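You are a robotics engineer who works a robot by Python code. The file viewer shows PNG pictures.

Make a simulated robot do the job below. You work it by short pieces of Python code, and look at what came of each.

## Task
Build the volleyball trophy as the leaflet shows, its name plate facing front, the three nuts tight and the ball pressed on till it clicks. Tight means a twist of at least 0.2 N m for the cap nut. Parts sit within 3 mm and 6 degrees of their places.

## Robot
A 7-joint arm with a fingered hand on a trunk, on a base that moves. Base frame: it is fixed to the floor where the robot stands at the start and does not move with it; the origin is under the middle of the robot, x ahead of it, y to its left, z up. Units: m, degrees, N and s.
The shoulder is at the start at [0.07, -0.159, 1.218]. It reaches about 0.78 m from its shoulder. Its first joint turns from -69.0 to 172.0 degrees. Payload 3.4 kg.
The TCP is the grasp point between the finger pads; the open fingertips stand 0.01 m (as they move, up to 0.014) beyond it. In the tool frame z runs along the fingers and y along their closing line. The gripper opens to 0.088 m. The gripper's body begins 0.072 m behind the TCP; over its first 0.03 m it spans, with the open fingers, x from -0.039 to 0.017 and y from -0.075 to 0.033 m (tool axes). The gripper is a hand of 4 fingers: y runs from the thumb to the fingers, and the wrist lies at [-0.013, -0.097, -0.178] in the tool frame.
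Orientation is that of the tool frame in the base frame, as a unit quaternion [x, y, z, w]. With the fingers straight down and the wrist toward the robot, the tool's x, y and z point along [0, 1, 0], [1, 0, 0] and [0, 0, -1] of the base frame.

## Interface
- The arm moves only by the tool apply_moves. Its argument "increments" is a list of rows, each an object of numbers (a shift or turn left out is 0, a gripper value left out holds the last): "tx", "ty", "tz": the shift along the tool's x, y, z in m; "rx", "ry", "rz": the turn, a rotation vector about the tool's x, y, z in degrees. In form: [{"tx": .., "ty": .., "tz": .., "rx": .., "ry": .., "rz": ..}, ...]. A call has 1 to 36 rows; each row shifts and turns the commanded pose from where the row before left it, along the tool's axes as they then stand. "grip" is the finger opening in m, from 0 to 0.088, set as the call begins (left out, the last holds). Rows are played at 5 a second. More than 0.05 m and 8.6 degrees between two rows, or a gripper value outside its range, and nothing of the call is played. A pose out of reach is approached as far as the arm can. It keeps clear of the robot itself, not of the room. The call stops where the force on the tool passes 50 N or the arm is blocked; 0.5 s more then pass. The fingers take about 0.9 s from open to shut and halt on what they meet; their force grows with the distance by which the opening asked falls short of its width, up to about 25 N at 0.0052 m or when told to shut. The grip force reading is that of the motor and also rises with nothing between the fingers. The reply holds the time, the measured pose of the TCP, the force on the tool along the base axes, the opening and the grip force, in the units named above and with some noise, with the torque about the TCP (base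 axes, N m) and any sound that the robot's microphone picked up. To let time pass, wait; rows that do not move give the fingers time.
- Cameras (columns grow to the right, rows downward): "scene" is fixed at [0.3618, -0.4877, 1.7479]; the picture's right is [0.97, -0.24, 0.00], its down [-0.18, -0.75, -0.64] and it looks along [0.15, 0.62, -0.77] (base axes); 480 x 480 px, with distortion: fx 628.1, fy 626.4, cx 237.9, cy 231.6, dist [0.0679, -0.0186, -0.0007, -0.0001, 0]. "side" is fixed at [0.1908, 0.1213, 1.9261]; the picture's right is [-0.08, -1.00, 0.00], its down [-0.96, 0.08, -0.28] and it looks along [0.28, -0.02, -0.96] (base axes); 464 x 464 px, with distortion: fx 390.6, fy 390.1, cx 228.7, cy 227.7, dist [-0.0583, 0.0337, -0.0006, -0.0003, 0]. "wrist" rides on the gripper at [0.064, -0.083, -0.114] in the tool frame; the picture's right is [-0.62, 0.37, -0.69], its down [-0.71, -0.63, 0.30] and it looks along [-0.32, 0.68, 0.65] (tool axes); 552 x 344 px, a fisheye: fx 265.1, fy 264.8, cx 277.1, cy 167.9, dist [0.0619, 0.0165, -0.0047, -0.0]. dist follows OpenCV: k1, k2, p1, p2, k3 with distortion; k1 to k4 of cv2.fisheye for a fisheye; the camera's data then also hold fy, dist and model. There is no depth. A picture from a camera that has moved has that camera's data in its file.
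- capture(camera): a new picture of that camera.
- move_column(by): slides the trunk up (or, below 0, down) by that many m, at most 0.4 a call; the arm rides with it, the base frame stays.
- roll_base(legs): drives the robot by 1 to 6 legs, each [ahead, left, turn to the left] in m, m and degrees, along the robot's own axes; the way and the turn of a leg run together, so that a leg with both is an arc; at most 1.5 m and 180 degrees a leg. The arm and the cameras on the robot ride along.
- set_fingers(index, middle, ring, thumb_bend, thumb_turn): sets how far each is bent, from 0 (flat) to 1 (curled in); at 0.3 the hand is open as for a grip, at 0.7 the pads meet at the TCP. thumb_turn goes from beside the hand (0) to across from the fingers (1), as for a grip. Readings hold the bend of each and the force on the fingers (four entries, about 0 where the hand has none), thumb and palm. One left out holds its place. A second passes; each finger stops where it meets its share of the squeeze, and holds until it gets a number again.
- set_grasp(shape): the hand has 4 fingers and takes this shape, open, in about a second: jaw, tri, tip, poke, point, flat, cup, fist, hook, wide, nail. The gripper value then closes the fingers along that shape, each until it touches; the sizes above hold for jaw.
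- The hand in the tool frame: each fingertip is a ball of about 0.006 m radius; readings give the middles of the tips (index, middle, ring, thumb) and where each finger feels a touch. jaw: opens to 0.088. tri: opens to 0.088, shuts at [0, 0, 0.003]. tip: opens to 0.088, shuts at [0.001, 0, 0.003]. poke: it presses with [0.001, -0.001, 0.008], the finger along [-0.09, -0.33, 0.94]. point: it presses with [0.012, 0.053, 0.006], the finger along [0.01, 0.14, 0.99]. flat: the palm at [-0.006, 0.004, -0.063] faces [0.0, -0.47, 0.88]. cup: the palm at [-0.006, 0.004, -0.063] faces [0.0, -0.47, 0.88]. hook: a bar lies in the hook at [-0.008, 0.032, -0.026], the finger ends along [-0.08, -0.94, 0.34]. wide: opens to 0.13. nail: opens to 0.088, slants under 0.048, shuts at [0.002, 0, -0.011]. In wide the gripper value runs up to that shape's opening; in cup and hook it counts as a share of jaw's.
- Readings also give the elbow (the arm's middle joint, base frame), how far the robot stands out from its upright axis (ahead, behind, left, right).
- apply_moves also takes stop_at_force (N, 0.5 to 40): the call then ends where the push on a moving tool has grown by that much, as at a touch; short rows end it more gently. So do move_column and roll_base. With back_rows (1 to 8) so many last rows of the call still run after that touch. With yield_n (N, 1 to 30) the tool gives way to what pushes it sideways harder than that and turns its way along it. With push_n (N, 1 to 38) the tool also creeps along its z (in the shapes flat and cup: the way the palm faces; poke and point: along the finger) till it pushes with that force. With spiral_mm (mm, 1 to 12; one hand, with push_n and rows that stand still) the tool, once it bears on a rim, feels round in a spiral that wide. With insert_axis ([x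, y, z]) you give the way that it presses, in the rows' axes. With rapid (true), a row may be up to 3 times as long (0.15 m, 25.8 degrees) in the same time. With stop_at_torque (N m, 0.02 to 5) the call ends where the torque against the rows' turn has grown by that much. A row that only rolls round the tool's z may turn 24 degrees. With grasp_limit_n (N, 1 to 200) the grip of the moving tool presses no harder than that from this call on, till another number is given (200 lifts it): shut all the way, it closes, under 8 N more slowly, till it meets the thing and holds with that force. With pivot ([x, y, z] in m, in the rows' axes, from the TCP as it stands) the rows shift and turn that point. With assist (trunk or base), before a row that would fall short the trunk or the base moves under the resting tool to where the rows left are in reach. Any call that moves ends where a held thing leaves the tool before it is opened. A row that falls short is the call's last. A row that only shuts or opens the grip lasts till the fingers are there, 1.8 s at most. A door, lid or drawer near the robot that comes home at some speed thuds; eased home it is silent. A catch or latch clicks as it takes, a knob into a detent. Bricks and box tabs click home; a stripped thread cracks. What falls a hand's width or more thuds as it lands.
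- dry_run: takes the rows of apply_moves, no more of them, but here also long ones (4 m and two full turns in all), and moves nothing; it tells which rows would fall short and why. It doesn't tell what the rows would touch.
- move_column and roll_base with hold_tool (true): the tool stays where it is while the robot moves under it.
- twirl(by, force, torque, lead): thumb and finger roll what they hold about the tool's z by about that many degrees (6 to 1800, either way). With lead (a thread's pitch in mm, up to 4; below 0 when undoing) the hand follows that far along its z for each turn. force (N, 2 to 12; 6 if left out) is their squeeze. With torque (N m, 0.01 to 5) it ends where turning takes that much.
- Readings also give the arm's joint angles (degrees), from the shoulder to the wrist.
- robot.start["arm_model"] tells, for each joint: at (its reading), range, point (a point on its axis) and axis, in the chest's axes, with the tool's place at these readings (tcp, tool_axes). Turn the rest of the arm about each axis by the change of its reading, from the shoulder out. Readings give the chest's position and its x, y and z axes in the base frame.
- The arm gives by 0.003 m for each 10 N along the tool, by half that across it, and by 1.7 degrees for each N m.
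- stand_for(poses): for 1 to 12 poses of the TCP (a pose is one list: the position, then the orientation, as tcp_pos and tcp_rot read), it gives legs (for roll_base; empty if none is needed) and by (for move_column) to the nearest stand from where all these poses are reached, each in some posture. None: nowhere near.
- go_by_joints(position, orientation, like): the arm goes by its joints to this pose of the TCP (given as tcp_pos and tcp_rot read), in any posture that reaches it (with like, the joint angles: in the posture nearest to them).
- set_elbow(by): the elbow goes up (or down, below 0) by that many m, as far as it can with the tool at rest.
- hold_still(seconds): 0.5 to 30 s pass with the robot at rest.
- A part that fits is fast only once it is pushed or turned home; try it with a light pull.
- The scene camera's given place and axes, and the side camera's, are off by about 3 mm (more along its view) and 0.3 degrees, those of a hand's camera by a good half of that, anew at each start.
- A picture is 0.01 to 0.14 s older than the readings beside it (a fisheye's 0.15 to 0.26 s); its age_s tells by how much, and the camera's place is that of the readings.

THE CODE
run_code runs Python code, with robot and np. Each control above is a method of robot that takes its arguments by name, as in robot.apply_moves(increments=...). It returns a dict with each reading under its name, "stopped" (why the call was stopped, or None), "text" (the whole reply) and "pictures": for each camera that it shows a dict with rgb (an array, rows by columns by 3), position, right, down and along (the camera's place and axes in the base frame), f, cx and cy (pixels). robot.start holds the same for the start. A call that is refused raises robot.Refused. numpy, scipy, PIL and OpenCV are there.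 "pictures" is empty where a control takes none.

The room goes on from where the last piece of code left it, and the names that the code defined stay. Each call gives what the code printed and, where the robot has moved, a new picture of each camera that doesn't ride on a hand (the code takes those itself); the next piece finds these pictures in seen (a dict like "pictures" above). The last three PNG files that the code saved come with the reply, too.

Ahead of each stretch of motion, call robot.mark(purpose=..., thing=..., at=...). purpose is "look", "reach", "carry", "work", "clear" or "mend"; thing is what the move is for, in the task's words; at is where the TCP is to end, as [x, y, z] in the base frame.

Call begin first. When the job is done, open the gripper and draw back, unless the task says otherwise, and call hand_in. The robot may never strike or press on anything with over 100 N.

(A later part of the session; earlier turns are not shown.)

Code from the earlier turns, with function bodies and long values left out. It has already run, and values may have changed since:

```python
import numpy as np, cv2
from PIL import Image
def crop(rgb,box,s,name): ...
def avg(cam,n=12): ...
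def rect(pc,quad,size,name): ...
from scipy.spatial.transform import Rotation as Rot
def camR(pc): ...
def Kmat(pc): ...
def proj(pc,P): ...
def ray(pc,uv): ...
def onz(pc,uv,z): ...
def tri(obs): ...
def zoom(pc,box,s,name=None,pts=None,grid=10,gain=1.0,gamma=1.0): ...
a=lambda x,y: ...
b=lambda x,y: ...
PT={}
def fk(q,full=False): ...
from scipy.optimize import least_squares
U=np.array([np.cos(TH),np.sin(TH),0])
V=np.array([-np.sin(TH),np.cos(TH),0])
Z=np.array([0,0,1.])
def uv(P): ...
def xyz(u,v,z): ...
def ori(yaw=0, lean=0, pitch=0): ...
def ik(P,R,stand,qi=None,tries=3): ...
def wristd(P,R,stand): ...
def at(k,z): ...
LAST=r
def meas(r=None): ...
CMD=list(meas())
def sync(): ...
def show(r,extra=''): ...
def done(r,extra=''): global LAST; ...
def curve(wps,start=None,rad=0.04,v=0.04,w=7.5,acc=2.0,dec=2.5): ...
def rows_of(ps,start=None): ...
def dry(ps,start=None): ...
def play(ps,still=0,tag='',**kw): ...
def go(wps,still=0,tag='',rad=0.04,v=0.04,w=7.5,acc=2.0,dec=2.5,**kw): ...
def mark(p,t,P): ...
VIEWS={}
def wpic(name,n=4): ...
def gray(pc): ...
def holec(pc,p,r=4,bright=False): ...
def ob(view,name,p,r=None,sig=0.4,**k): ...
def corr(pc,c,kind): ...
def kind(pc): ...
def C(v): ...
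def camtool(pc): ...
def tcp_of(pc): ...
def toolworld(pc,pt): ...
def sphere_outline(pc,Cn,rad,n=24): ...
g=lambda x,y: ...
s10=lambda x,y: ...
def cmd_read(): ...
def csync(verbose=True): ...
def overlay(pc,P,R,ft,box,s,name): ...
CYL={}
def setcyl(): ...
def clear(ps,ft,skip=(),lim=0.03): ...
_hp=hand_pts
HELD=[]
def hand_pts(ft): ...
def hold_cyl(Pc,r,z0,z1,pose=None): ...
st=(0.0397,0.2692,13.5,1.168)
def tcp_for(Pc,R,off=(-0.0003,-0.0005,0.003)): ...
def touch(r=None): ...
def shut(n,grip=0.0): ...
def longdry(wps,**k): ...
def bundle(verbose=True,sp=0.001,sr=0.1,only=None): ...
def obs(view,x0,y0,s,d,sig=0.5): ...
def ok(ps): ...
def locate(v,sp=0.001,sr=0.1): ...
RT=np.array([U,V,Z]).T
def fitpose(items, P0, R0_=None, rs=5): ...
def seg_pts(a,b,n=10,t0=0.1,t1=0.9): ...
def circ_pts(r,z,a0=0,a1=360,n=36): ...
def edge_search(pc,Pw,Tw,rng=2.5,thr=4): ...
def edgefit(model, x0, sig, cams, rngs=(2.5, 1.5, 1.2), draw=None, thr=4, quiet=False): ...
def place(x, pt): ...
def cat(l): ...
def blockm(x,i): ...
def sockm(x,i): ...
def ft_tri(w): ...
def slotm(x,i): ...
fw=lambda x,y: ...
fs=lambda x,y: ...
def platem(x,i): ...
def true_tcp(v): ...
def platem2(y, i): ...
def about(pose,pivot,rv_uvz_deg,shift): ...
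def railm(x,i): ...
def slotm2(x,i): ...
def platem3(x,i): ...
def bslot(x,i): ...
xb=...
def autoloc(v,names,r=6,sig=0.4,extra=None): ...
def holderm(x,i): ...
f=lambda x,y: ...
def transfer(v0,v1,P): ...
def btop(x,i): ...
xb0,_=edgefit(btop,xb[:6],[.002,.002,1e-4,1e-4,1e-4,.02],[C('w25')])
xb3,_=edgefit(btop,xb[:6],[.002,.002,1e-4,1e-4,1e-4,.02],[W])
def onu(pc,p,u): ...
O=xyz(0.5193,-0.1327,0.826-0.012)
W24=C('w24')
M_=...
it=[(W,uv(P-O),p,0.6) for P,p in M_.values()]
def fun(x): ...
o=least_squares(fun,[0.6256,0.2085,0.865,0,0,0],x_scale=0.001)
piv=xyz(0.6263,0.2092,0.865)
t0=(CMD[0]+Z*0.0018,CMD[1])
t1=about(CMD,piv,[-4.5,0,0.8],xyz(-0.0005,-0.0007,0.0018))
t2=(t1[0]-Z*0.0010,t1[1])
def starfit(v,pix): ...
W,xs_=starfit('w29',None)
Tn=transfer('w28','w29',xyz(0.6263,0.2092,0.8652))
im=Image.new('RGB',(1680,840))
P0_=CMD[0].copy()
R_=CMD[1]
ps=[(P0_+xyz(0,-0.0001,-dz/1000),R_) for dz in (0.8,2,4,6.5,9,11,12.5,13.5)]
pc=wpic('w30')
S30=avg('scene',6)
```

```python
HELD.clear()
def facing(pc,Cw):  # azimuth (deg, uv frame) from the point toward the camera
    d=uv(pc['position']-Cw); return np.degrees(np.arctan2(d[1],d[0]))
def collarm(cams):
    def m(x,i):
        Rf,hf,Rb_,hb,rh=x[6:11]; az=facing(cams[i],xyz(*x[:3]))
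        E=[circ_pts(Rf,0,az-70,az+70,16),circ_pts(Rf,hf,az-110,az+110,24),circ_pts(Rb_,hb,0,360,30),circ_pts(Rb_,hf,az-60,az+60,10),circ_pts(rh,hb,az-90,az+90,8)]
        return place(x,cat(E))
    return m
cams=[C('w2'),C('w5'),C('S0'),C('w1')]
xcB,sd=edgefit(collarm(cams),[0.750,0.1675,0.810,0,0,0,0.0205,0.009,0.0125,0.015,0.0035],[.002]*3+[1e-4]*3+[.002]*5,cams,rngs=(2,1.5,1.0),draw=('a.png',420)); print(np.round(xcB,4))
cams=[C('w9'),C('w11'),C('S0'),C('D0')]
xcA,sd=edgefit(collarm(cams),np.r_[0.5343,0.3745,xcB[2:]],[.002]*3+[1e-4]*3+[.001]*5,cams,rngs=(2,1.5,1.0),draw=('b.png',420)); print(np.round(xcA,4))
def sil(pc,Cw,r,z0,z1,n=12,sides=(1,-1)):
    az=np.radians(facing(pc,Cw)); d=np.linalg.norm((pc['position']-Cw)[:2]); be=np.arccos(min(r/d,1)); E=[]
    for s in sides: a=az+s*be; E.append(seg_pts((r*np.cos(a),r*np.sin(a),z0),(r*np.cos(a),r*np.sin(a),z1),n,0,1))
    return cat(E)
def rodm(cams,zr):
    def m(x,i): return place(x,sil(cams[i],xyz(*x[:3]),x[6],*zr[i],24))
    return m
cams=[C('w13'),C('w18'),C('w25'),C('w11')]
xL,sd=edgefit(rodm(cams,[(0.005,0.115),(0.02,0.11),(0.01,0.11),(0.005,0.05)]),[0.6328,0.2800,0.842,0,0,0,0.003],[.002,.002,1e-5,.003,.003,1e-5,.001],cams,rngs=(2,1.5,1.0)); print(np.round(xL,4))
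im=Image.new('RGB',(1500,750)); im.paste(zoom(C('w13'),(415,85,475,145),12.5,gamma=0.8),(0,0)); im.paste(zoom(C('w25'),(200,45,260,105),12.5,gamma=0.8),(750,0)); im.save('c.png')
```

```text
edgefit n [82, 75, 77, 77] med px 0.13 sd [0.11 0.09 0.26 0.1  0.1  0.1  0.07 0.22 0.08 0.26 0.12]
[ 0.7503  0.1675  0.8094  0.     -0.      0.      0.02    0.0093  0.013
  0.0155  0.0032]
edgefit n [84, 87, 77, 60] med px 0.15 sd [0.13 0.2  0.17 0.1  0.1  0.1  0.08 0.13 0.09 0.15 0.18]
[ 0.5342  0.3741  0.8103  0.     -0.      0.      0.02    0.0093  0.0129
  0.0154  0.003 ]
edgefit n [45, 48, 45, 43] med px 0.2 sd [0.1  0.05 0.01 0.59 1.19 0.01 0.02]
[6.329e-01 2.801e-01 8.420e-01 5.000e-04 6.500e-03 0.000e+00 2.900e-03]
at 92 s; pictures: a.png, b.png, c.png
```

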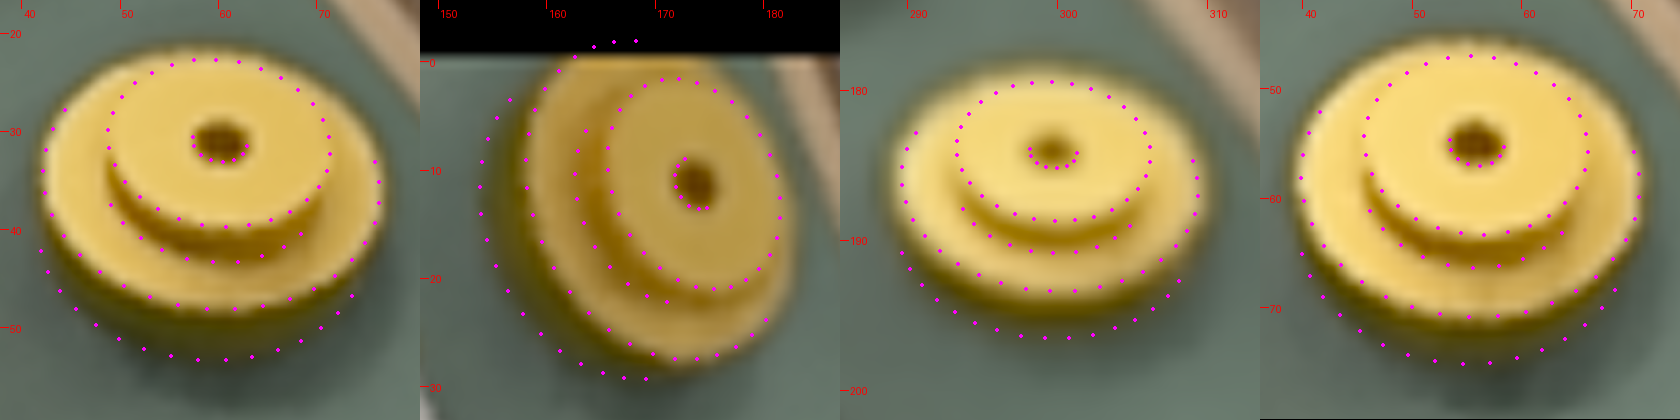

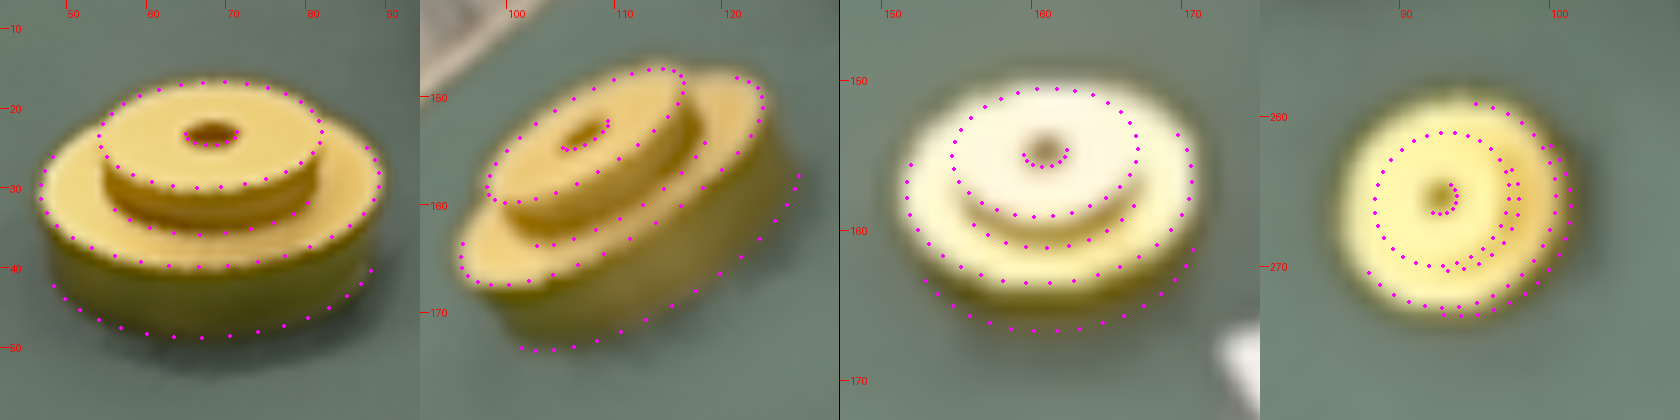

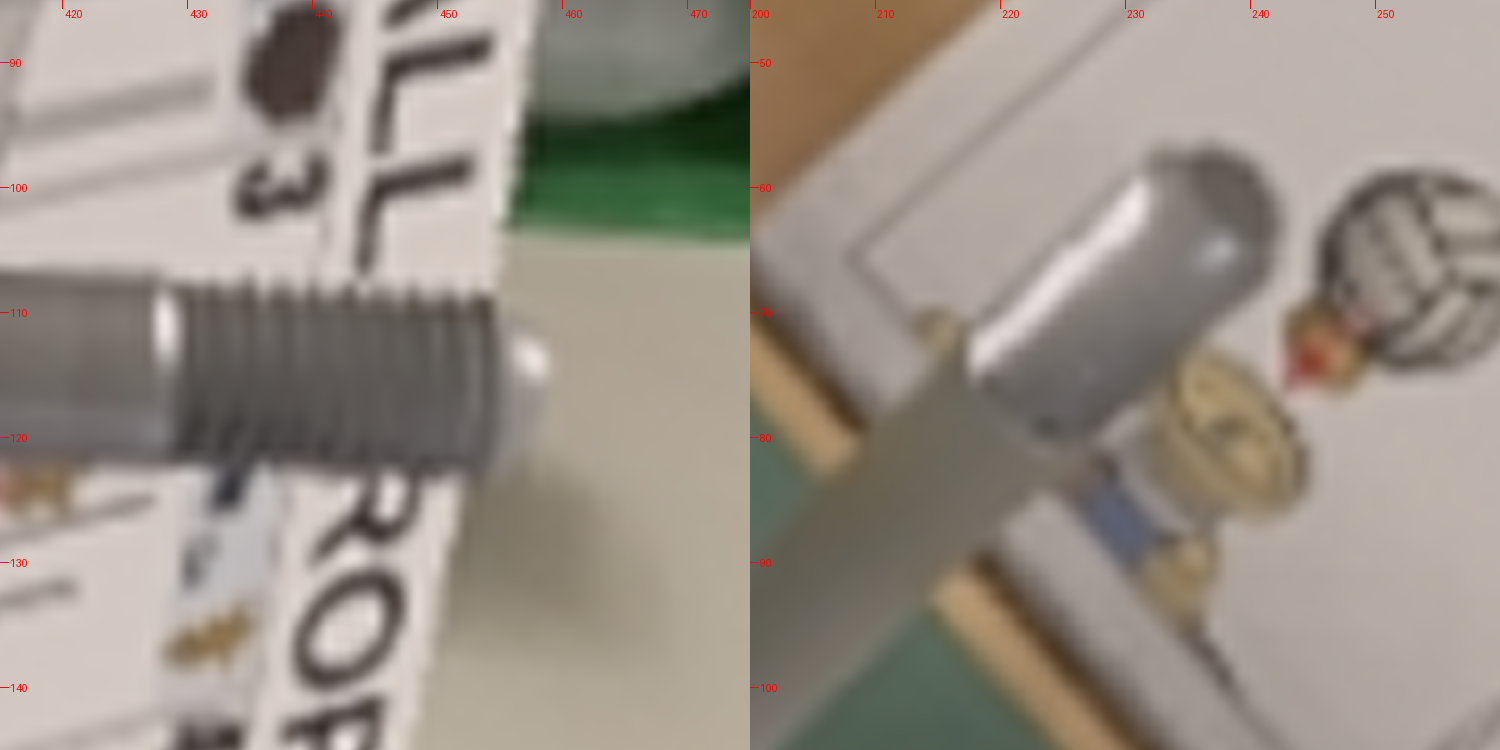

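```python
BOX={'marble':(0.535,0.688,0.103,0.313,0.80,0.842),'rail':(0.668,0.684,0.162,0.255,0.84,0.850),'plate':(0.674,0.678,0.168,0.249,0.84,0.872),
 'block':(0.612,0.639,0.190,0.226,0.84,0.865),'star':(0.621,0.630,0.185,0.232,0.86,0.919),'deck':(0.655,0.785,-0.218,-0.027,0.81,0.834),
 'holder':(0.502,0.538,-0.155,-0.045,0.80,0.826),'rimF':(0.783,0.795,-0.25,0.48,0.80,0.816),'rimR':(0.37,0.795,-0.252,-0.240,0.8,0.816),'rimL':(0.37,0.795,0.468,0.48,0.8,0.816),'rimN':(0.374,0.386,-0.25,0.48,0.8,0.816)}
for k in ('block','plate'): CYL.pop(k,None)
for k in ('capA','capB','capC','colA','colB','colC'): CYL[k]=(PT[k],0.02,0.81,0.8255)
CYL['washer']=(PT['washer'],0.016,0.81,0.818); CYL['cup']=(PT['cuphole'],0.027,0.81,0.832)
for k,p in dict(nut1=(0.425,0.449),nut2=(0.453,0.389),nut3=(0.398,0.395)).items(): CYL[k]=(xyz(*p,0),0.013,0.81,0.84)
CYL['ball']=(PT['ball'],0.027,0.81,0.878)
LF0=uv(tri([(C('S0'),(283,136)),(C('D0'),(90.5,181))])[0]); LF1=uv(tri([(C('S0'),(357.5,11)),(C('D0'),(45,90.5))])[0]); print(LF0,LF1)
for nm,p in dict(FL=a(1055,33) if callable(a) else (245.8,100.5),NL=(79.2,156),FR=(439.4,335.6)).items(): print(nm,uv(onz(C('S0'),p,0.81)))
def clear(ps,ft,skip=(),lim=0.025,held=True):
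    Cn,rr,lb=hand_pts(ft) if held else _hp(ft); out={}
    def upd(k,d):
        i=d.argmin()
        if d[i]<out.get(k,(lim,))[0]: out[k]=(d[i],lb[i])
    for P,R in ps:
        Wd=Cn@R.T+P; Q=Wd@RT
        for k,(c_,r_,z0,z1) in CYL.items():
            if k in skip: continue
            dr=np.maximum(np.hypot(Wd[:,0]-c_[0],Wd[:,1]-c_[1])-r_,0); dz=np.maximum(np.maximum(Wd[:,2]-z1,z0-Wd[:,2]),0)
            upd(k,np.hypot(dr,dz)-rr)
        for k,b_ in BOX.items():
            if k in skip: continue
            lo=np.array(b_[0::2]);hi=np.array(b_[1::2]); upd(k,np.linalg.norm(np.maximum(np.maximum(lo-Q,Q-hi),0),axis=1)-rr)
        t=(LF1-LF0)*[1,0,1]; L=np.linalg.norm(t); t/=L; s=np.clip((Q-LF0)@t,0,L); D=Q-LF0-s[:,None]*t; D[:,1]=np.maximum(np.maximum(-0.095-Q[:,1],Q[:,1]-0.335),0)
        upd('leaflet',np.linalg.norm(D,axis=1)-rr)
    return {k:(float(round(v[0]*1000,1)),v[1]) for k,v in sorted(out.items(),key=lambda kv:kv[1][0])}
def ft_tip(w):
    y=w/2+0.0062; return [[0.001,y,0.004],[-0.008,-0.006,-0.048],[-0.021,-0.006,-0.048],[0.0,-y-0.0005,0.003]]
for k in 'LRN':
    print('rod',k)
    for yw in range(-135,136,15):
        R=ori(yw,-25,0); P=tcp_for(np.r_[PT['rod'+k][:2],0.849],R,(0.0005,0,0.0035))
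        cl=clear([(P+Z*z,R) for z in (0,0.02,0.05)],ft_tip(0.048),skip=('marble','rod'+k)); m=min([v[0] for v in cl.values()]+[25])
        if m>3: print('  ',yw,round(wristd(P,R,st),2),list(cl.items())[:3])
for k in ('colA','colB','colC'):
    print(k)
    for yw in range(-135,136,15):
        R=ori(yw,-25,0); P=tcp_for(np.r_[PT[k][:2],0.8165],R,(0.0005,0,0.0035))
        cl=clear([(P+Z*z,R) for z in (0,0.02,0.05)],ft_tip(0.056),skip=(k,)); m=min([v[0] for v in cl.values()]+[25])
        if m>3 and wristd(P,R,st)<0.56: print('  ',yw,round(wristd(P,R,st),2),list(cl.items())[:3])
```

```text
[0.80457146 0.32769013 0.80370012] [0.95390733 0.32647453 1.06514161]
FL [0.78502182 0.46697036 0.81      ]
NL [0.38359426 0.46530255 0.81      ]
FR [ 0.78498864 -0.23263226  0.81      ]
rod L
   -135 0.59 [('star', (21.1, 'f0')), ('block', (24.2, 'f0'))]
   -120 0.56 [('star', (13.3, 'f0')), ('block', (15.6, 'f0'))]
   -105 0.53 [('star', (3.2, 'f0')), ('block', (10.2, 'f0'))]
   90 0.58 [('star', (9.9, 'thumb')), ('block', (13.0, 'thumb')), ('plate', (18.4, 'thumb'))]
   105 0.61 [('plate', (11.2, 'thumb')), ('star', (14.5, 'thumb')), ('rail', (17.3, 'thumb'))]
   120 0.63 [('plate', (8.0, 'thumb')), ('rail', (10.8, 'thumb')), ('star', (21.5, 'thumb'))]
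   135 0.64 [('rail', (6.0, 'thumb')), ('plate', (9.6, 'thumb'))]
rod R
   -30 0.37 [('tubeA', (3.3, 'palm')), ('rodN', (5.1, 'cam')), ('tubeB', (11.2, 'f2'))]
   15 0.43 [('tubeB', (4.6, 'palm')), ('rail', (12.0, 'f0')), ('tubeA', (12.7, 'thumb'))]
   30 0.46 [('rail', (6.3, 'f0')), ('tubeB', (9.3, 'palm')), ('plate', (9.7, 'f0'))]
   45 0.49 [('plate', (3.5, 'f0')), ('rail', (3.9, 'f0')), ('tubeB', (14.8, 'palm'))]
   60 0.52 [('plate', (7.3, 'f0')), ('rail', (9.1, 'f0')), ('tubeB', (17.6, 'thumb'))]
   75 0.55 [('plate', (7.7, 'f2')), ('rail', (9.5, 'f2')), ('block', (12.5, 'f0'))]
rod N
   -120 0.47 [('rodL', (3.4, 'cam'))]
   -105 0.44 [('rodL', (22.6, 'cam'))]
   -90 0.4 []
   -75 0.37 []
   -60 0.35 []
   -45 0.33 [('block', (20.0, 'f0'))]
   -30 0.32 [('block', (11.2, 'f0')), ('star', (17.1, 'f0'))]
   -15 0.32 [('block', (5.5, 'f0')), ('star', (10.5, 'f0'))]
colA
   -105 0.53 [('marble', (20.9, 'f0')), ('nut2', (21.2, 'f2'))]
   -90 0.5 [('marble', (12.4, 'f0')), ('nut2', (24.6, 'f2'))]
   -75 0.47 [('marble', (10.3, 'f0'))]
   -60 0.44 [('marble', (12.6, 'f0'))]
   -45 0.42 [('marble', (10.7, 'f2')), ('nut2', (23.5, 'thumb'))]
   -30 0.39 [('marble', (4.3, 'f2')), ('nut2', (22.2, 'thumb'))]
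   -15 0.38 [('marble', (5.7, 'f2'))]
   0 0.38 [('marble', (9.9, 'f2')), ('ball', (18.4, 'f0'))]
   15 0.39 [('ball', (10.0, 'f0')), ('marble', (16.4, 'f2'))]
   30 0.41 [('ball', (6.2, 'f0')), ('marble', (19.3, 'f2'))]
   45 0.43 [('rodN', (4.3, 'wrist')), ('ball', (8.5, 'f0')), ('marble', (20.2, 'thumb'))]
colB
colC
   -30 0.48 [('rimR', (4.0, 'f0'))]
   -15 0.51 [('rimR', (8.1, 'f2')), ('deck', (21.6, 'f0'))]
   0 0.54 [('rimR', (8.0, 'f2')), ('deck', (16.9, 'f0'))]
at 92 s; pictures: none, as the robot has not moved
```

```python
BOX['rimR']=(0.37,0.795,-0.245,-0.233,0.8,0.815); BOX['rimF']=(0.785,0.797,-0.25,0.48,0.8,0.815); BOX['rimN']=(0.372,0.384,-0.25,0.48,0.8,0.815); BOX['rimL']=(0.37,0.795,0.466,0.478,0.8,0.815)
for ln in (-22,-25):
  for yw in range(-75,76,15):
    R=ori(yw,ln,0); P=tcp_for(np.r_[PT['colB'][:2],0.8165],R,(0.0005,0,0.0035))
    cl=clear([(P+Z*z,R) for z in (0,0.02,0.05)],ft_tip(0.05),skip=('colB',))
    print(ln,yw,round(wristd(P,R,st),3),list(cl.items())[:3])
for ln in (-20,-22,-25):
    R=ori(0,ln,0); P=tcp_for(np.r_[PT['rodR'][:2],0.849],R,(0.0005,0,0.0035))
    print(ln,clear([(P+Z*z,R) for z in (0,0.02,0.05)],ft_tip(0.048))['rodR'])
    for k,yws in (('R',(20,25,30,35)),('L',(-125,-115))):
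      for yw in yws:
        R=ori(yw,ln,0); P=tcp_for(np.r_[PT['rod'+k][:2],0.849],R,(0.0005,0,0.0035))
        print('   ',k,yw,round(wristd(P,R,st),3),list(clear([(P+Z*z,R) for z in (0,0.02,0.05)],ft_tip(0.048),skip=('marble','rod'+k)).items())[:3])
```

```text
-22 -75 0.533 [('rodL', (-2.0, 'wrist')), ('plate', (9.7, 'palm')), ('star', (12.4, 'ring'))]
-22 -60 0.512 [('star', (4.6, 'ring')), ('rimF', (13.0, 'f0')), ('plate', (14.4, 'palm'))]
-22 -45 0.499 [('rodR', (-2.4, 'wrist')), ('star', (5.6, 'ring')), ('rimF', (6.6, 'f0'))]
-22 -30 0.495 [('rodR', (-33.4, 'wrist')), ('rimF', (1.9, 'f0')), ('marble', (16.4, 'thumb'))]
-22 -15 0.502 [('rodR', (-22.2, 'wrist')), ('rimF', (-1.0, 'f0')), ('marble', (16.2, 'thumb'))]
-22 0 0.518 [('rimF', (-1.9, 'f0')), ('rodR', (8.7, 'wrist')), ('marble', (18.2, 'thumb'))]
-22 15 0.541 [('rimF', (-0.7, 'f0')), ('rodR', (11.0, 'cam')), ('leaflet', (19.7, 'f0'))]
-22 30 0.569 [('rimF', (2.5, 'f0')), ('rodR', (8.0, 'cam')), ('leaflet', (19.5, 'f2'))]
-22 45 0.6 [('rimF', (5.5, 'f0')), ('leaflet', (16.6, 'f2'))]
-22 60 0.631 [('rimF', (10.5, 'f0')), ('leaflet', (16.4, 'f2'))]
-22 75 0.66 [('rimF', (10.9, 'f2')), ('leaflet', (18.8, 'f2')), ('capB', (19.0, 'f0'))]
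-25 -75 0.526 [('rodL', (-2.3, 'wrist')), ('star', (5.1, 'ring')), ('plate', (5.4, 'palm'))]
-25 -60 0.506 [('star', (-2.1, 'ring')), ('plate', (11.6, 'palm')), ('rimF', (13.0, 'f0'))]
-25 -45 0.494 [('rodR', (-7.6, 'wrist')), ('star', (2.5, 'ring')), ('rimF', (6.6, 'f0'))]
-25 -30 0.492 [('rodR', (-38.4, 'wrist')), ('rimF', (1.9, 'f0')), ('marble', (15.2, 'thumb'))]
-25 -15 0.501 [('rodR', (-15.0, 'wrist')), ('rimF', (-1.0, 'f0')), ('marble', (15.4, 'thumb'))]
-25 0 0.52 [('rimF', (-1.9, 'f0')), ('rodR', (16.3, 'wrist')), ('marble', (17.9, 'thumb'))]
-25 15 0.545 [('rimF', (-0.7, 'f0')), ('rodR', (8.4, 'cam')), ('leaflet', (19.5, 'f0'))]
-25 30 0.575 [('rimF', (2.5, 'f0')), ('rodR', (12.7, 'cam')), ('leaflet', (18.1, 'f2'))]
-25 45 0.608 [('rimF', (5.2, 'f0')), ('leaflet', (15.2, 'f2'))]
-25 60 0.64 [('rimF', (9.0, 'f2')), ('leaflet', (14.8, 'f2'))]
-25 75 0.67 [('rimF', (9.0, 'f2')), ('leaflet', (17.1, 'f2')), ('capB', (19.4, 'f0'))]
-20 (9.6, 'f1')
    R 20 0.43 [('rail', (10.1, 'f0')), ('tubeB', (13.2, 'palm')), ('plate', (14.3, 'f0'))]
    R 25 0.439 [('rail', (8.1, 'f0')), ('plate', (11.1, 'f0')), ('tubeB', (14.7, 'palm'))]
    R 30 0.449 [('rail', (6.0, 'f0')), ('plate', (8.2, 'f0')), ('tubeA', (15.1, 'thumb'))]
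    R 35 0.458 [('rail', (4.5, 'f0')), ('plate', (5.9, 'f0')), ('tubeA', (15.0, 'thumb'))]
    L -125 0.571 [('star', (15.1, 'f0')), ('block', (17.1, 'f0'))]
    L -115 0.552 [('star', (7.8, 'f0')), ('block', (12.7, 'f0'))]
-22 (10.5, 'f1')
    R 20 0.433 [('rail', (10.1, 'f0')), ('tubeB', (10.4, 'palm')), ('tubeA', (14.3, 'thumb'))]
    R 25 0.443 [('rail', (8.3, 'f0')), ('plate', (11.8, 'f0')), ('tubeB', (11.9, 'palm'))]
    R 30 0.453 [('rail', (6.1, 'f0')), ('plate', (8.8, 'f0')), ('tubeB', (13.4, 'palm'))]
    R 35 0.463 [('rail', (4.5, 'f0')), ('plate', (6.3, 'f0')), ('tubeA', (14.5, 'thumb'))]
    L -125 0.569 [('star', (15.7, 'f0')), ('block', (17.6, 'f0'))]
    L -115 0.55 [('star', (8.9, 'f0')), ('block', (13.0, 'f0'))]
-25 (11.7, 'f1')
    R 20 0.439 [('tubeB', (6.1, 'palm')), ('rail', (10.0, 'f0')), ('tubeA', (12.7, 'thumb'))]
    R 25 0.449 [('tubeB', (7.7, 'palm')), ('rail', (8.5, 'f0')), ('plate', (12.8, 'f0'))]
    R 30 0.46 [('rail', (6.3, 'f0')), ('tubeB', (9.3, 'palm')), ('plate', (9.7, 'f0'))]
    R 35 0.47 [('rail', (4.6, 'f0')), ('plate', (6.9, 'f0')), ('tubeB', (11.1, 'palm'))]
    L -125 0.568 [('star', (16.2, 'f0')), ('block', (18.3, 'f0'))]
    L -115 0.548 [('star', (10.1, 'f0')), ('block', (13.4, 'f0'))]
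at 92 s; pictures: none, as the robot has not moved
```

```python
csync()
PT['colA']=xyz(0.5342,0.3743,0.8255); PT['colB']=xyz(0.7503,0.1675,0.8252)
mark('clear','star',CMD[0]+Z*0.11)
done(robot.apply_moves(increments=[dict(tx=0.0)],grip=0.024))
RA=ori(-60,-20,0); OFF=(0.0005,0,0.0035)
PA=tcp_for(np.r_[PT['colA'][:2],0.8165],RA,OFF)
mark('reach','gold collar',PA)
wps=[(np.r_[CMD[0][:2],1.015],CMD[1]),(np.r_[PA[:2],1.0],ori(-45,-15,0)),(PA+Z*0.05,RA)]
ps=curve(wps,v=0.043,rad=[0.03,0.05]); g_=ok(ps); print(len(ps),g_,clear(ps,ft_tri(0.024)))
if g_[0]:
    play(ps)
    done(robot.set_grasp(shape='tip')); print(LAST['fingertips'])
    pc=wpic('w31'); S31=avg('scene',6)
    zoom(C('w31'),(0,0,460,344),3,'a.png',grid=20,pts=np.array(list(PT.values())),gamma=0.75)
    zoom(C(S31),(120,90,300,230),7,'b.png',gamma=0.8)
```

```text
csync [ 0.2 -0.1 -0. ] [ 0.02 -0.03 -0.02] 0.0011 20
 t 93.8 uvz [0.6264 0.2129 0.8959] err mm [0.7 0.8 1.6] deg [ 0.05 -0.2  -0.16] F [-0.4 -0.4 -0.3] T [0.0, 0.05, 0.04] w 0.0229 ff 0.1 [0.1, 0.0, 0.0, 0.0, 0.0, 0.1] q [126.8, 3.7, 23.9, 108.3, 51.7, 32.4, -56.6] stop None ['mean force: [0.14, 0.03, 0.13]', "joints allow a turn about the tool's z of: [330.0, -190.0]"]
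15 (True, 'every row is in reach') {'star': (7.1, 'f2'), 'rodN': (17.2, 'thumb')}
 t 97.3 uvz [0.5329 0.3737 0.8705] err mm [0.1 0.3 0.9] deg [-0.05  0.03 -0.01] F [0.4 0.5 0.4] T [0.03, -0.04, 0.01] w 0.0228 ff 0.0 [0.0, 0.1, 0.0, 0.1, 0.0, 0.0] q [106.6, -17.0, 52.2, 93.6, 79.1, 80.7, -1.8] stop None ["joints allow a turn about the tool's z of: [190.0, -150.0]"]
 t 98.2 uvz [0.5324 0.3755 0.8703] err mm [-0.4  2.   0.7] deg [-0.08  0.01  0.24] F [-0.3 -0.7 -0.4] T [0.01, 0.01, 0.04] w 0.0815 ff 0.0 [0.1, 0.1, 0.0, 0.0, 0.0, 0.0] q [106.5, -17.1, 52.2, 93.5, 79.2, 80.7, -1.8] stop None []
[[0.0014, 0.0478, 0.0018], [-0.0068, -0.0029, -0.0373], [-0.021, -0.0065, -0.0475], [0.0001, -0.0491, 0.0007]]
at 98 s; pictures: scene, side, a.png, b.png
```

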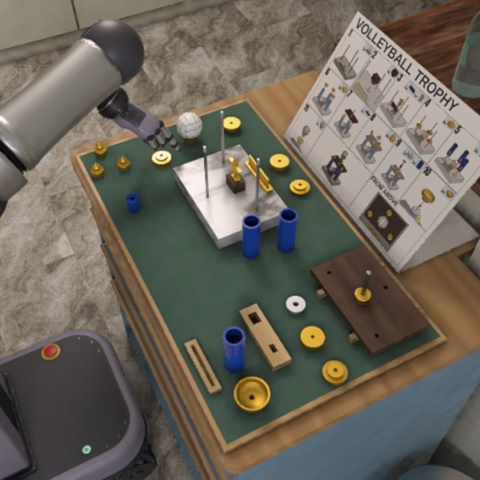

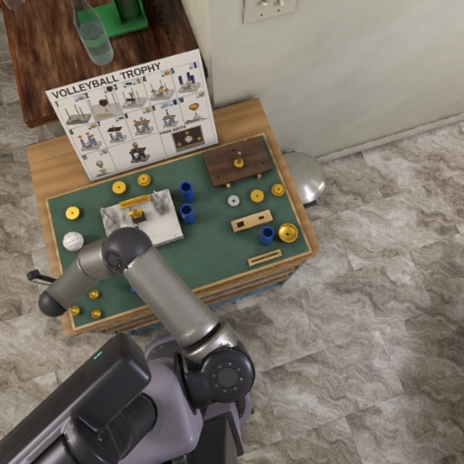

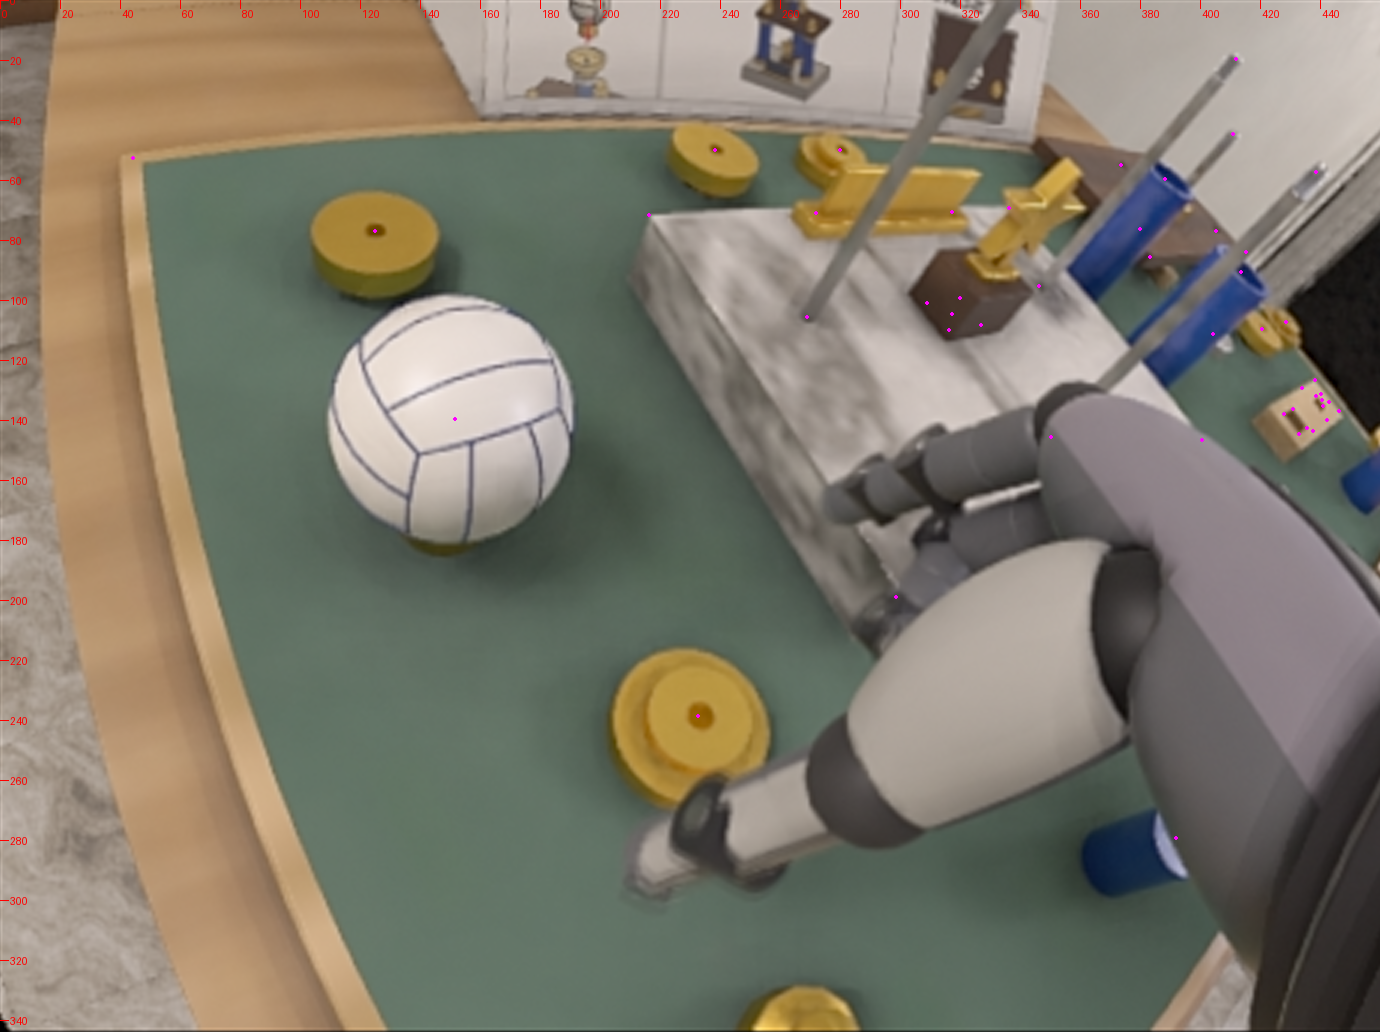

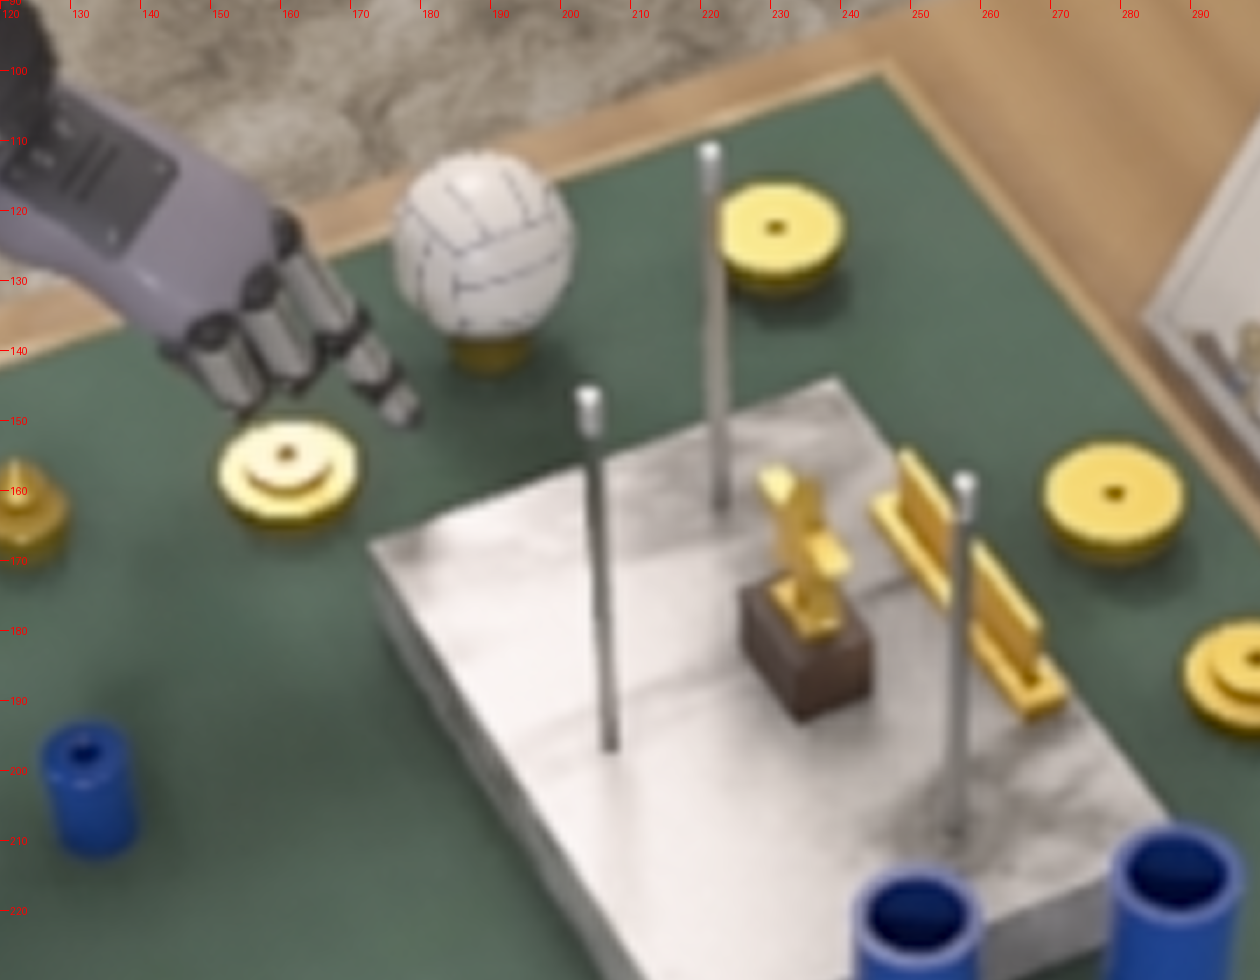

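```python
autoloc('w31',dict(capA=5,capB=4,colA=7,colB=3.5))
for n,p in dict(rodN=(1319,168),rodR=(1234,60),rodLb=(807,316),baseFL=(648,214)).items(): ob('w31',n,np.array(p)/3,sig=0.8)
csync()
OFF=(0.0006,-0.001,0.0037)
PA=tcp_for(np.r_[PT['colA'][:2],0.8157],RA,OFF)
go([(PA,RA)],v=0.02,grip=0.054,dec=3.5); print(touch())
shut(5); pa=wpic('w32')
mark('carry','gold collar',np.r_[PT['rodN'][:2],0.852])
go([(PA+Z*0.015,RA)],v=0.01,still=1); print(touch())
pb=wpic('w33')
im=Image.new('RGB',(1680,840)); im.paste(zoom(pa,(190,155,330,295),6,gamma=0.7),(0,0)); im.paste(zoom(pb,(190,155,330,295),6,gamma=0.7),(840,0)); im.save('a.png')
```

```text
locate w31 [-0.6  0.   0.5] [-0.02 -0.02  0.02] {'capA': [0.2, -0.1], 'capB': [0.0, 0.1], 'colA': [-0.1, 0.0], 'colB': [-0.2, -0.0]}
csync [-0.4  0.5 -0.3] [-0.01  0.02  0.07] 0.0012 20
 t 99.9 uvz [0.5339 0.3713 0.8213] err mm [ 0.8 -1.2  2.3] deg [-0.08  0.01  0.24] F [-0.  -0.6  0.6] T [0.0, 0.01, 0.02] w 0.0539 ff 0.0 [0.1, 0.0, 0.0, 0.0, 0.5, 0.0] q [95.0, -14.1, 53.9, 89.9, 68.8, 85.7, -2.5] stop None ['touch: [-, -, -, [-0.0044, -0.0364, 0.0093]]', "joints allow a turn about the tool's z of: [260.0, -190.0]"]
['fingertips: [[0.0003, 0.0331, 0.0033], [-0.0066, -0.0035, -0.0395], [-0.021, -0.0065, -0.0475], [0.0005, -0.0343, 0.0016]]', 'touch: [-, -, -, [-0.0044, -0.0364, 0.0093]]']
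shut t 100.9 uvz [0.5334 0.3736 0.8207] err mm [0.2 1.1 1.7] deg [0.01 0.13 0.27] F [0.  0.9 2. ] T [0.06, 0.05, -0.02] w 0.036 ff 2.4 [0.9, 0.1, 0.0, 0.0, 2.9, 0.0] q [95.0, -14.1, 53.9, 90.0, 68.8, 85.6, -2.5] stop None ['mean force: [-0.08, -0.03, 1.42]', 'touch: [[0.0007, 0.017, 0.0043], -, -, [-0.0024, -0.0271, 0.0065]]', "joints allow a turn about the tool's z of: [260.0, -190.0]"]
[[0.0006, 0.0219, 0.005], [-0.0066, -0.0035, -0.0395], [-0.021, -0.0065, -0.0475], [-0.0008, -0.028, 0.004]]
 t 102.1 uvz [0.5331 0.3726 0.8339] err mm [ 0.   0.1 -0.1] deg [-0.08  0.01  0.24] F [-0.8  0.8  0.7] T [-0.01, 0.0, 0.02] w 0.0337 ff 3.2 [2.9, 0.1, 0.0, 0.1, 3.0, 0.1] q [96.9, -13.4, 55.4, 91.5, 69.9, 86.6, -3.0] stop None ['touch: [[0.0009, 0.0171, 0.0043], -, -, [-0.001, -0.0215, 0.001]]', "joints allow a turn about the tool's z of: [210.0, -150.0]"]
['fingertips: [[-0.0009, 0.0209, 0.0031], [-0.0067, -0.003, -0.0451], [-0.0214, -0.0045, -0.0519], [-0.0005, -0.0271, 0.0038]]', 'touch: [[0.0009, 0.0171, 0.0043], -, -, [-0.001, -0.0215, 0.001]]']
at 102 s; pictures: scene, side, a.png
```

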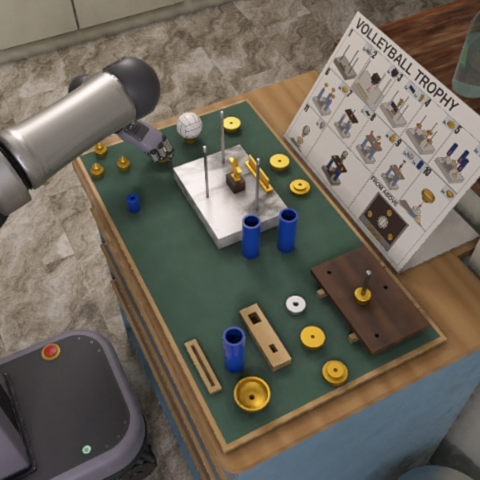

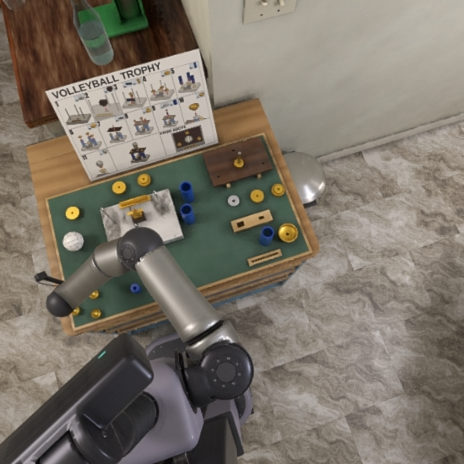

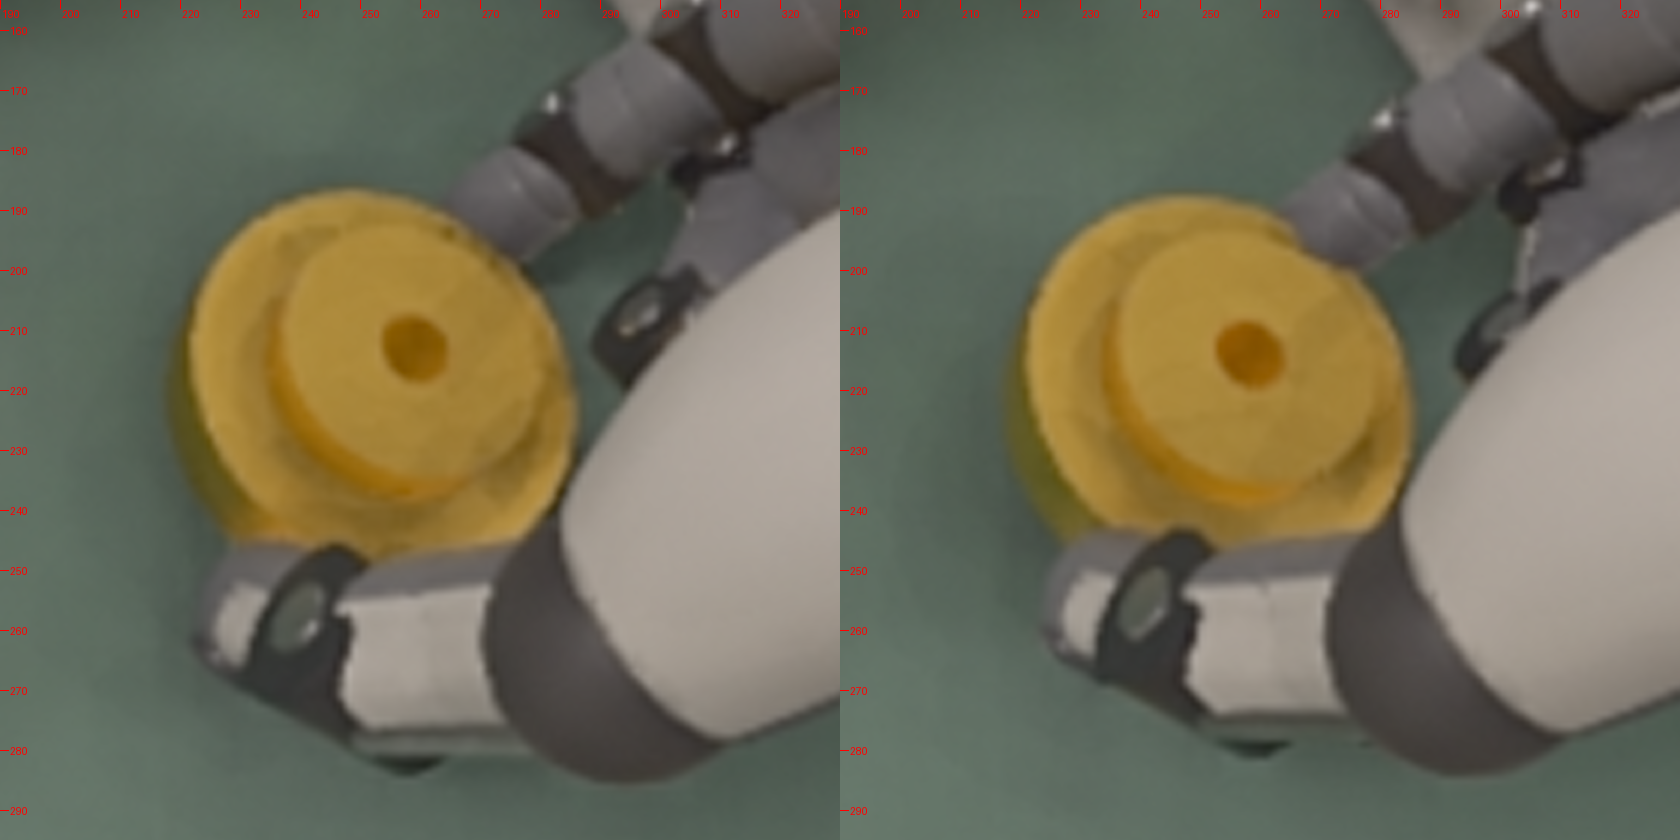

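```python
def arcs_visible(pc,pt,x,ft,pose):
    # drop model points hidden by the hand
    Pw,_=place(x,pt); Cn,rr,lb=_hp(ft); Wd=Cn@pose[1].T+pose[0]; keep=np.ones(len(Pw),bool)
    sel=[i for i,l in enumerate(lb) if l not in('cam','strut')]; Wd=Wd[sel]; rr=rr[sel]
    for j,p in enumerate(Pw):
        d=p-pc['position']; L=np.linalg.norm(d); d/=L; t=(Wd-pc['position'])@d
        dist=np.linalg.norm(Wd-pc['position']-t[:,None]*d,axis=1); keep[j]=not np.any((dist<rr+0.002)&(t<L+0.004)&(t>0))
    return pt[0][keep],pt[1][keep]
def collar_edges(az): return cat([circ_pts(0.020,0,az-70,az+70,20),circ_pts(0.020,0.0093,0,360,60),circ_pts(0.013,0.0154,az-90,az+90,24),circ_pts(0.013,0.0093,az-60,az+60,12),circ_pts(0.0033,0.0154,0,360,16)])
def fit_held(v,edges,P0,extra=(),name='a.png',sig=(.003,.003,.0015,.06,.06),rot0=(0,0),rngs=(4,2.5,1.5,1.0),size=750):
    cams=[C(v)]+[C(e) for e in extra]; pose=true_tcp(v); ft=VIEWS[v]['reading']['fingertips']
    x0=np.r_[uv(P0),rot0,0]; E=[arcs_visible(c_,edges(facing(c_,P0)),x0,ft,pose) for c_ in cams]
    x,sd=edgefit(lambda x,i:place(x,E[i]),x0,list(sig)+[1e-5],cams,rngs=rngs,draw=(name,size))
    print('held',np.round(x[:3],4),'tilt',np.round(np.degrees(x[3:5]),1),'in tool',np.round(pose[1].T@(xyz(*x[:3])-pose[0]),4))
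    return x
x=fit_held('w33',collar_edges,np.r_[PT['colA'][:2],0.81+0.0135])
Pt,Rt_=true_tcp('w33'); bt=Rt_.T@(xyz(*x[:3])-Pt)
csync()
CYL.pop('colA'); HELD[:]=[(bt+CMD[1].T@np.array([0.018*np.cos(t),0.018*np.sin(t),0.004]),0.004) for t in np.linspace(0,6.28,16)]
pre=np.r_[PT['rodN'][:2],0.974+0.005]-RA@bt
wps=[(np.r_[CMD[0][:2],0.93],RA),(np.r_[(pre+0.04*V)[:2],1.0],RA),(pre+Z*0.012,RA),(pre,RA)]
ps=curve(wps,v=0.035,rad=[0.05,0.03,0.01],acc=3,dec=3); g_=ok(ps); print(len(ps),g_,clear(ps,ft_tip(0.038)))
```

```text
edgefit n [85] med px 0.1 sd [0.18 0.31 0.47 6.14 6.58 0.01]
held [0.5337 0.3751 0.8246] tilt [-1.1 -0.1] in tool [-0.0013 -0.0015  0.0105]
csync [ 0.4 -0.3  0.6] [-0.02 -0.08 -0.1 ] 0.001 20
12 (True, 'every row is in reach') {'rodN': (12.5, 'held'), 'marble': (21.7, 'f2')}
at 102 s; pictures: scene, side, a.png
```

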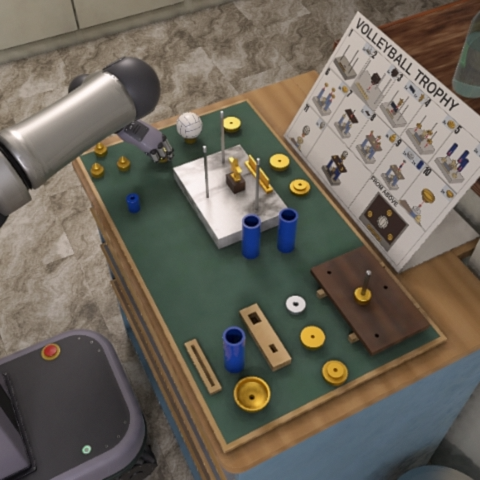

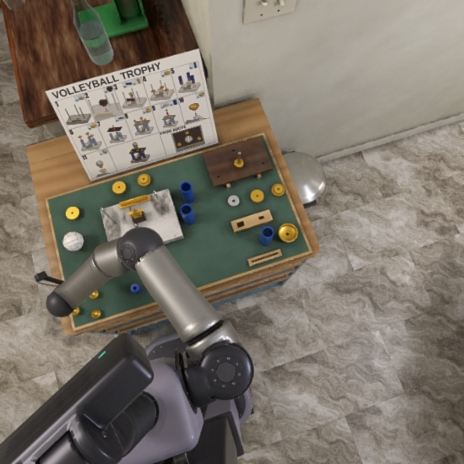

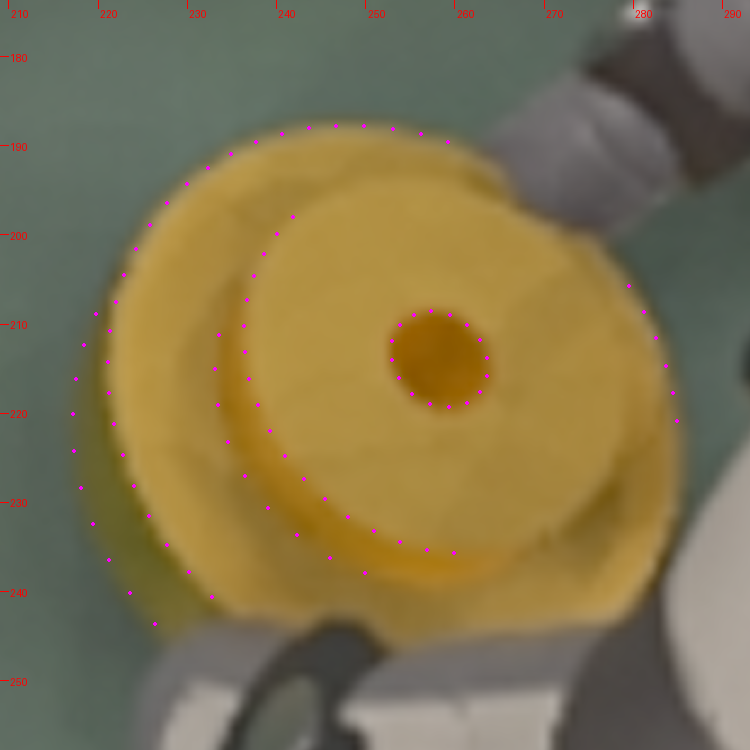

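```python
play(ps,still=2); print(touch())
pc=wpic('w34'); S34=avg('scene',8)
zoom(C('w34'),(0,0,460,344),3,'b.png',grid=20,pts=np.array(list(PT.values())),gamma=0.75)
zoom(C(S34),(170,100,240,170),11,'c.png',gamma=0.8)
Pt,Rt_=true_tcp('w34'); x=fit_held('w34',collar_edges,Pt+Rt_@bt)
```

```text
t 104.9 uvz [0.5619 0.2056 0.9885] err mm [-0.3 -1.3 -0.9] deg [0.01 0.13 0.27] F [-0.7 -0.3  0.3] T [-0.01, 0.01, 0.01] w 0.0342 ff 2.9 [3.0, 0.0, 0.1, 0.0, 3.0, 0.1] q [122.1, 25.8, 59.3, 123.0, 73.2, 87.5, -18.8] stop None ['mean force: [0.25, -0.74, -0.08]', 'touch: [[0.0009, 0.0166, 0.0045], -, -, [-0.0005, -0.0221, 0.0019]]', "joints allow a turn about the tool's z of: [220.0, -310.0]"]
['fingertips: [[-0.0009, 0.0209, 0.0031], [-0.0067, -0.003, -0.0451], [-0.0214, -0.0045, -0.0519], [-0.0005, -0.0271, 0.0038]]', 'touch: [[0.0009, 0.0166, 0.0045], -, -, [-0.0005, -0.0221, 0.0019]]']
edgefit n [79] med px 0.18 sd [0.21 0.33 0.51 6.33 7.47 0.01]
held [0.5636 0.209  0.9782] tilt [-1.1  0.3] in tool [-0.0012 -0.0017  0.0103]
at 105 s; pictures: scene, side, b.png, c.png, a.png
```

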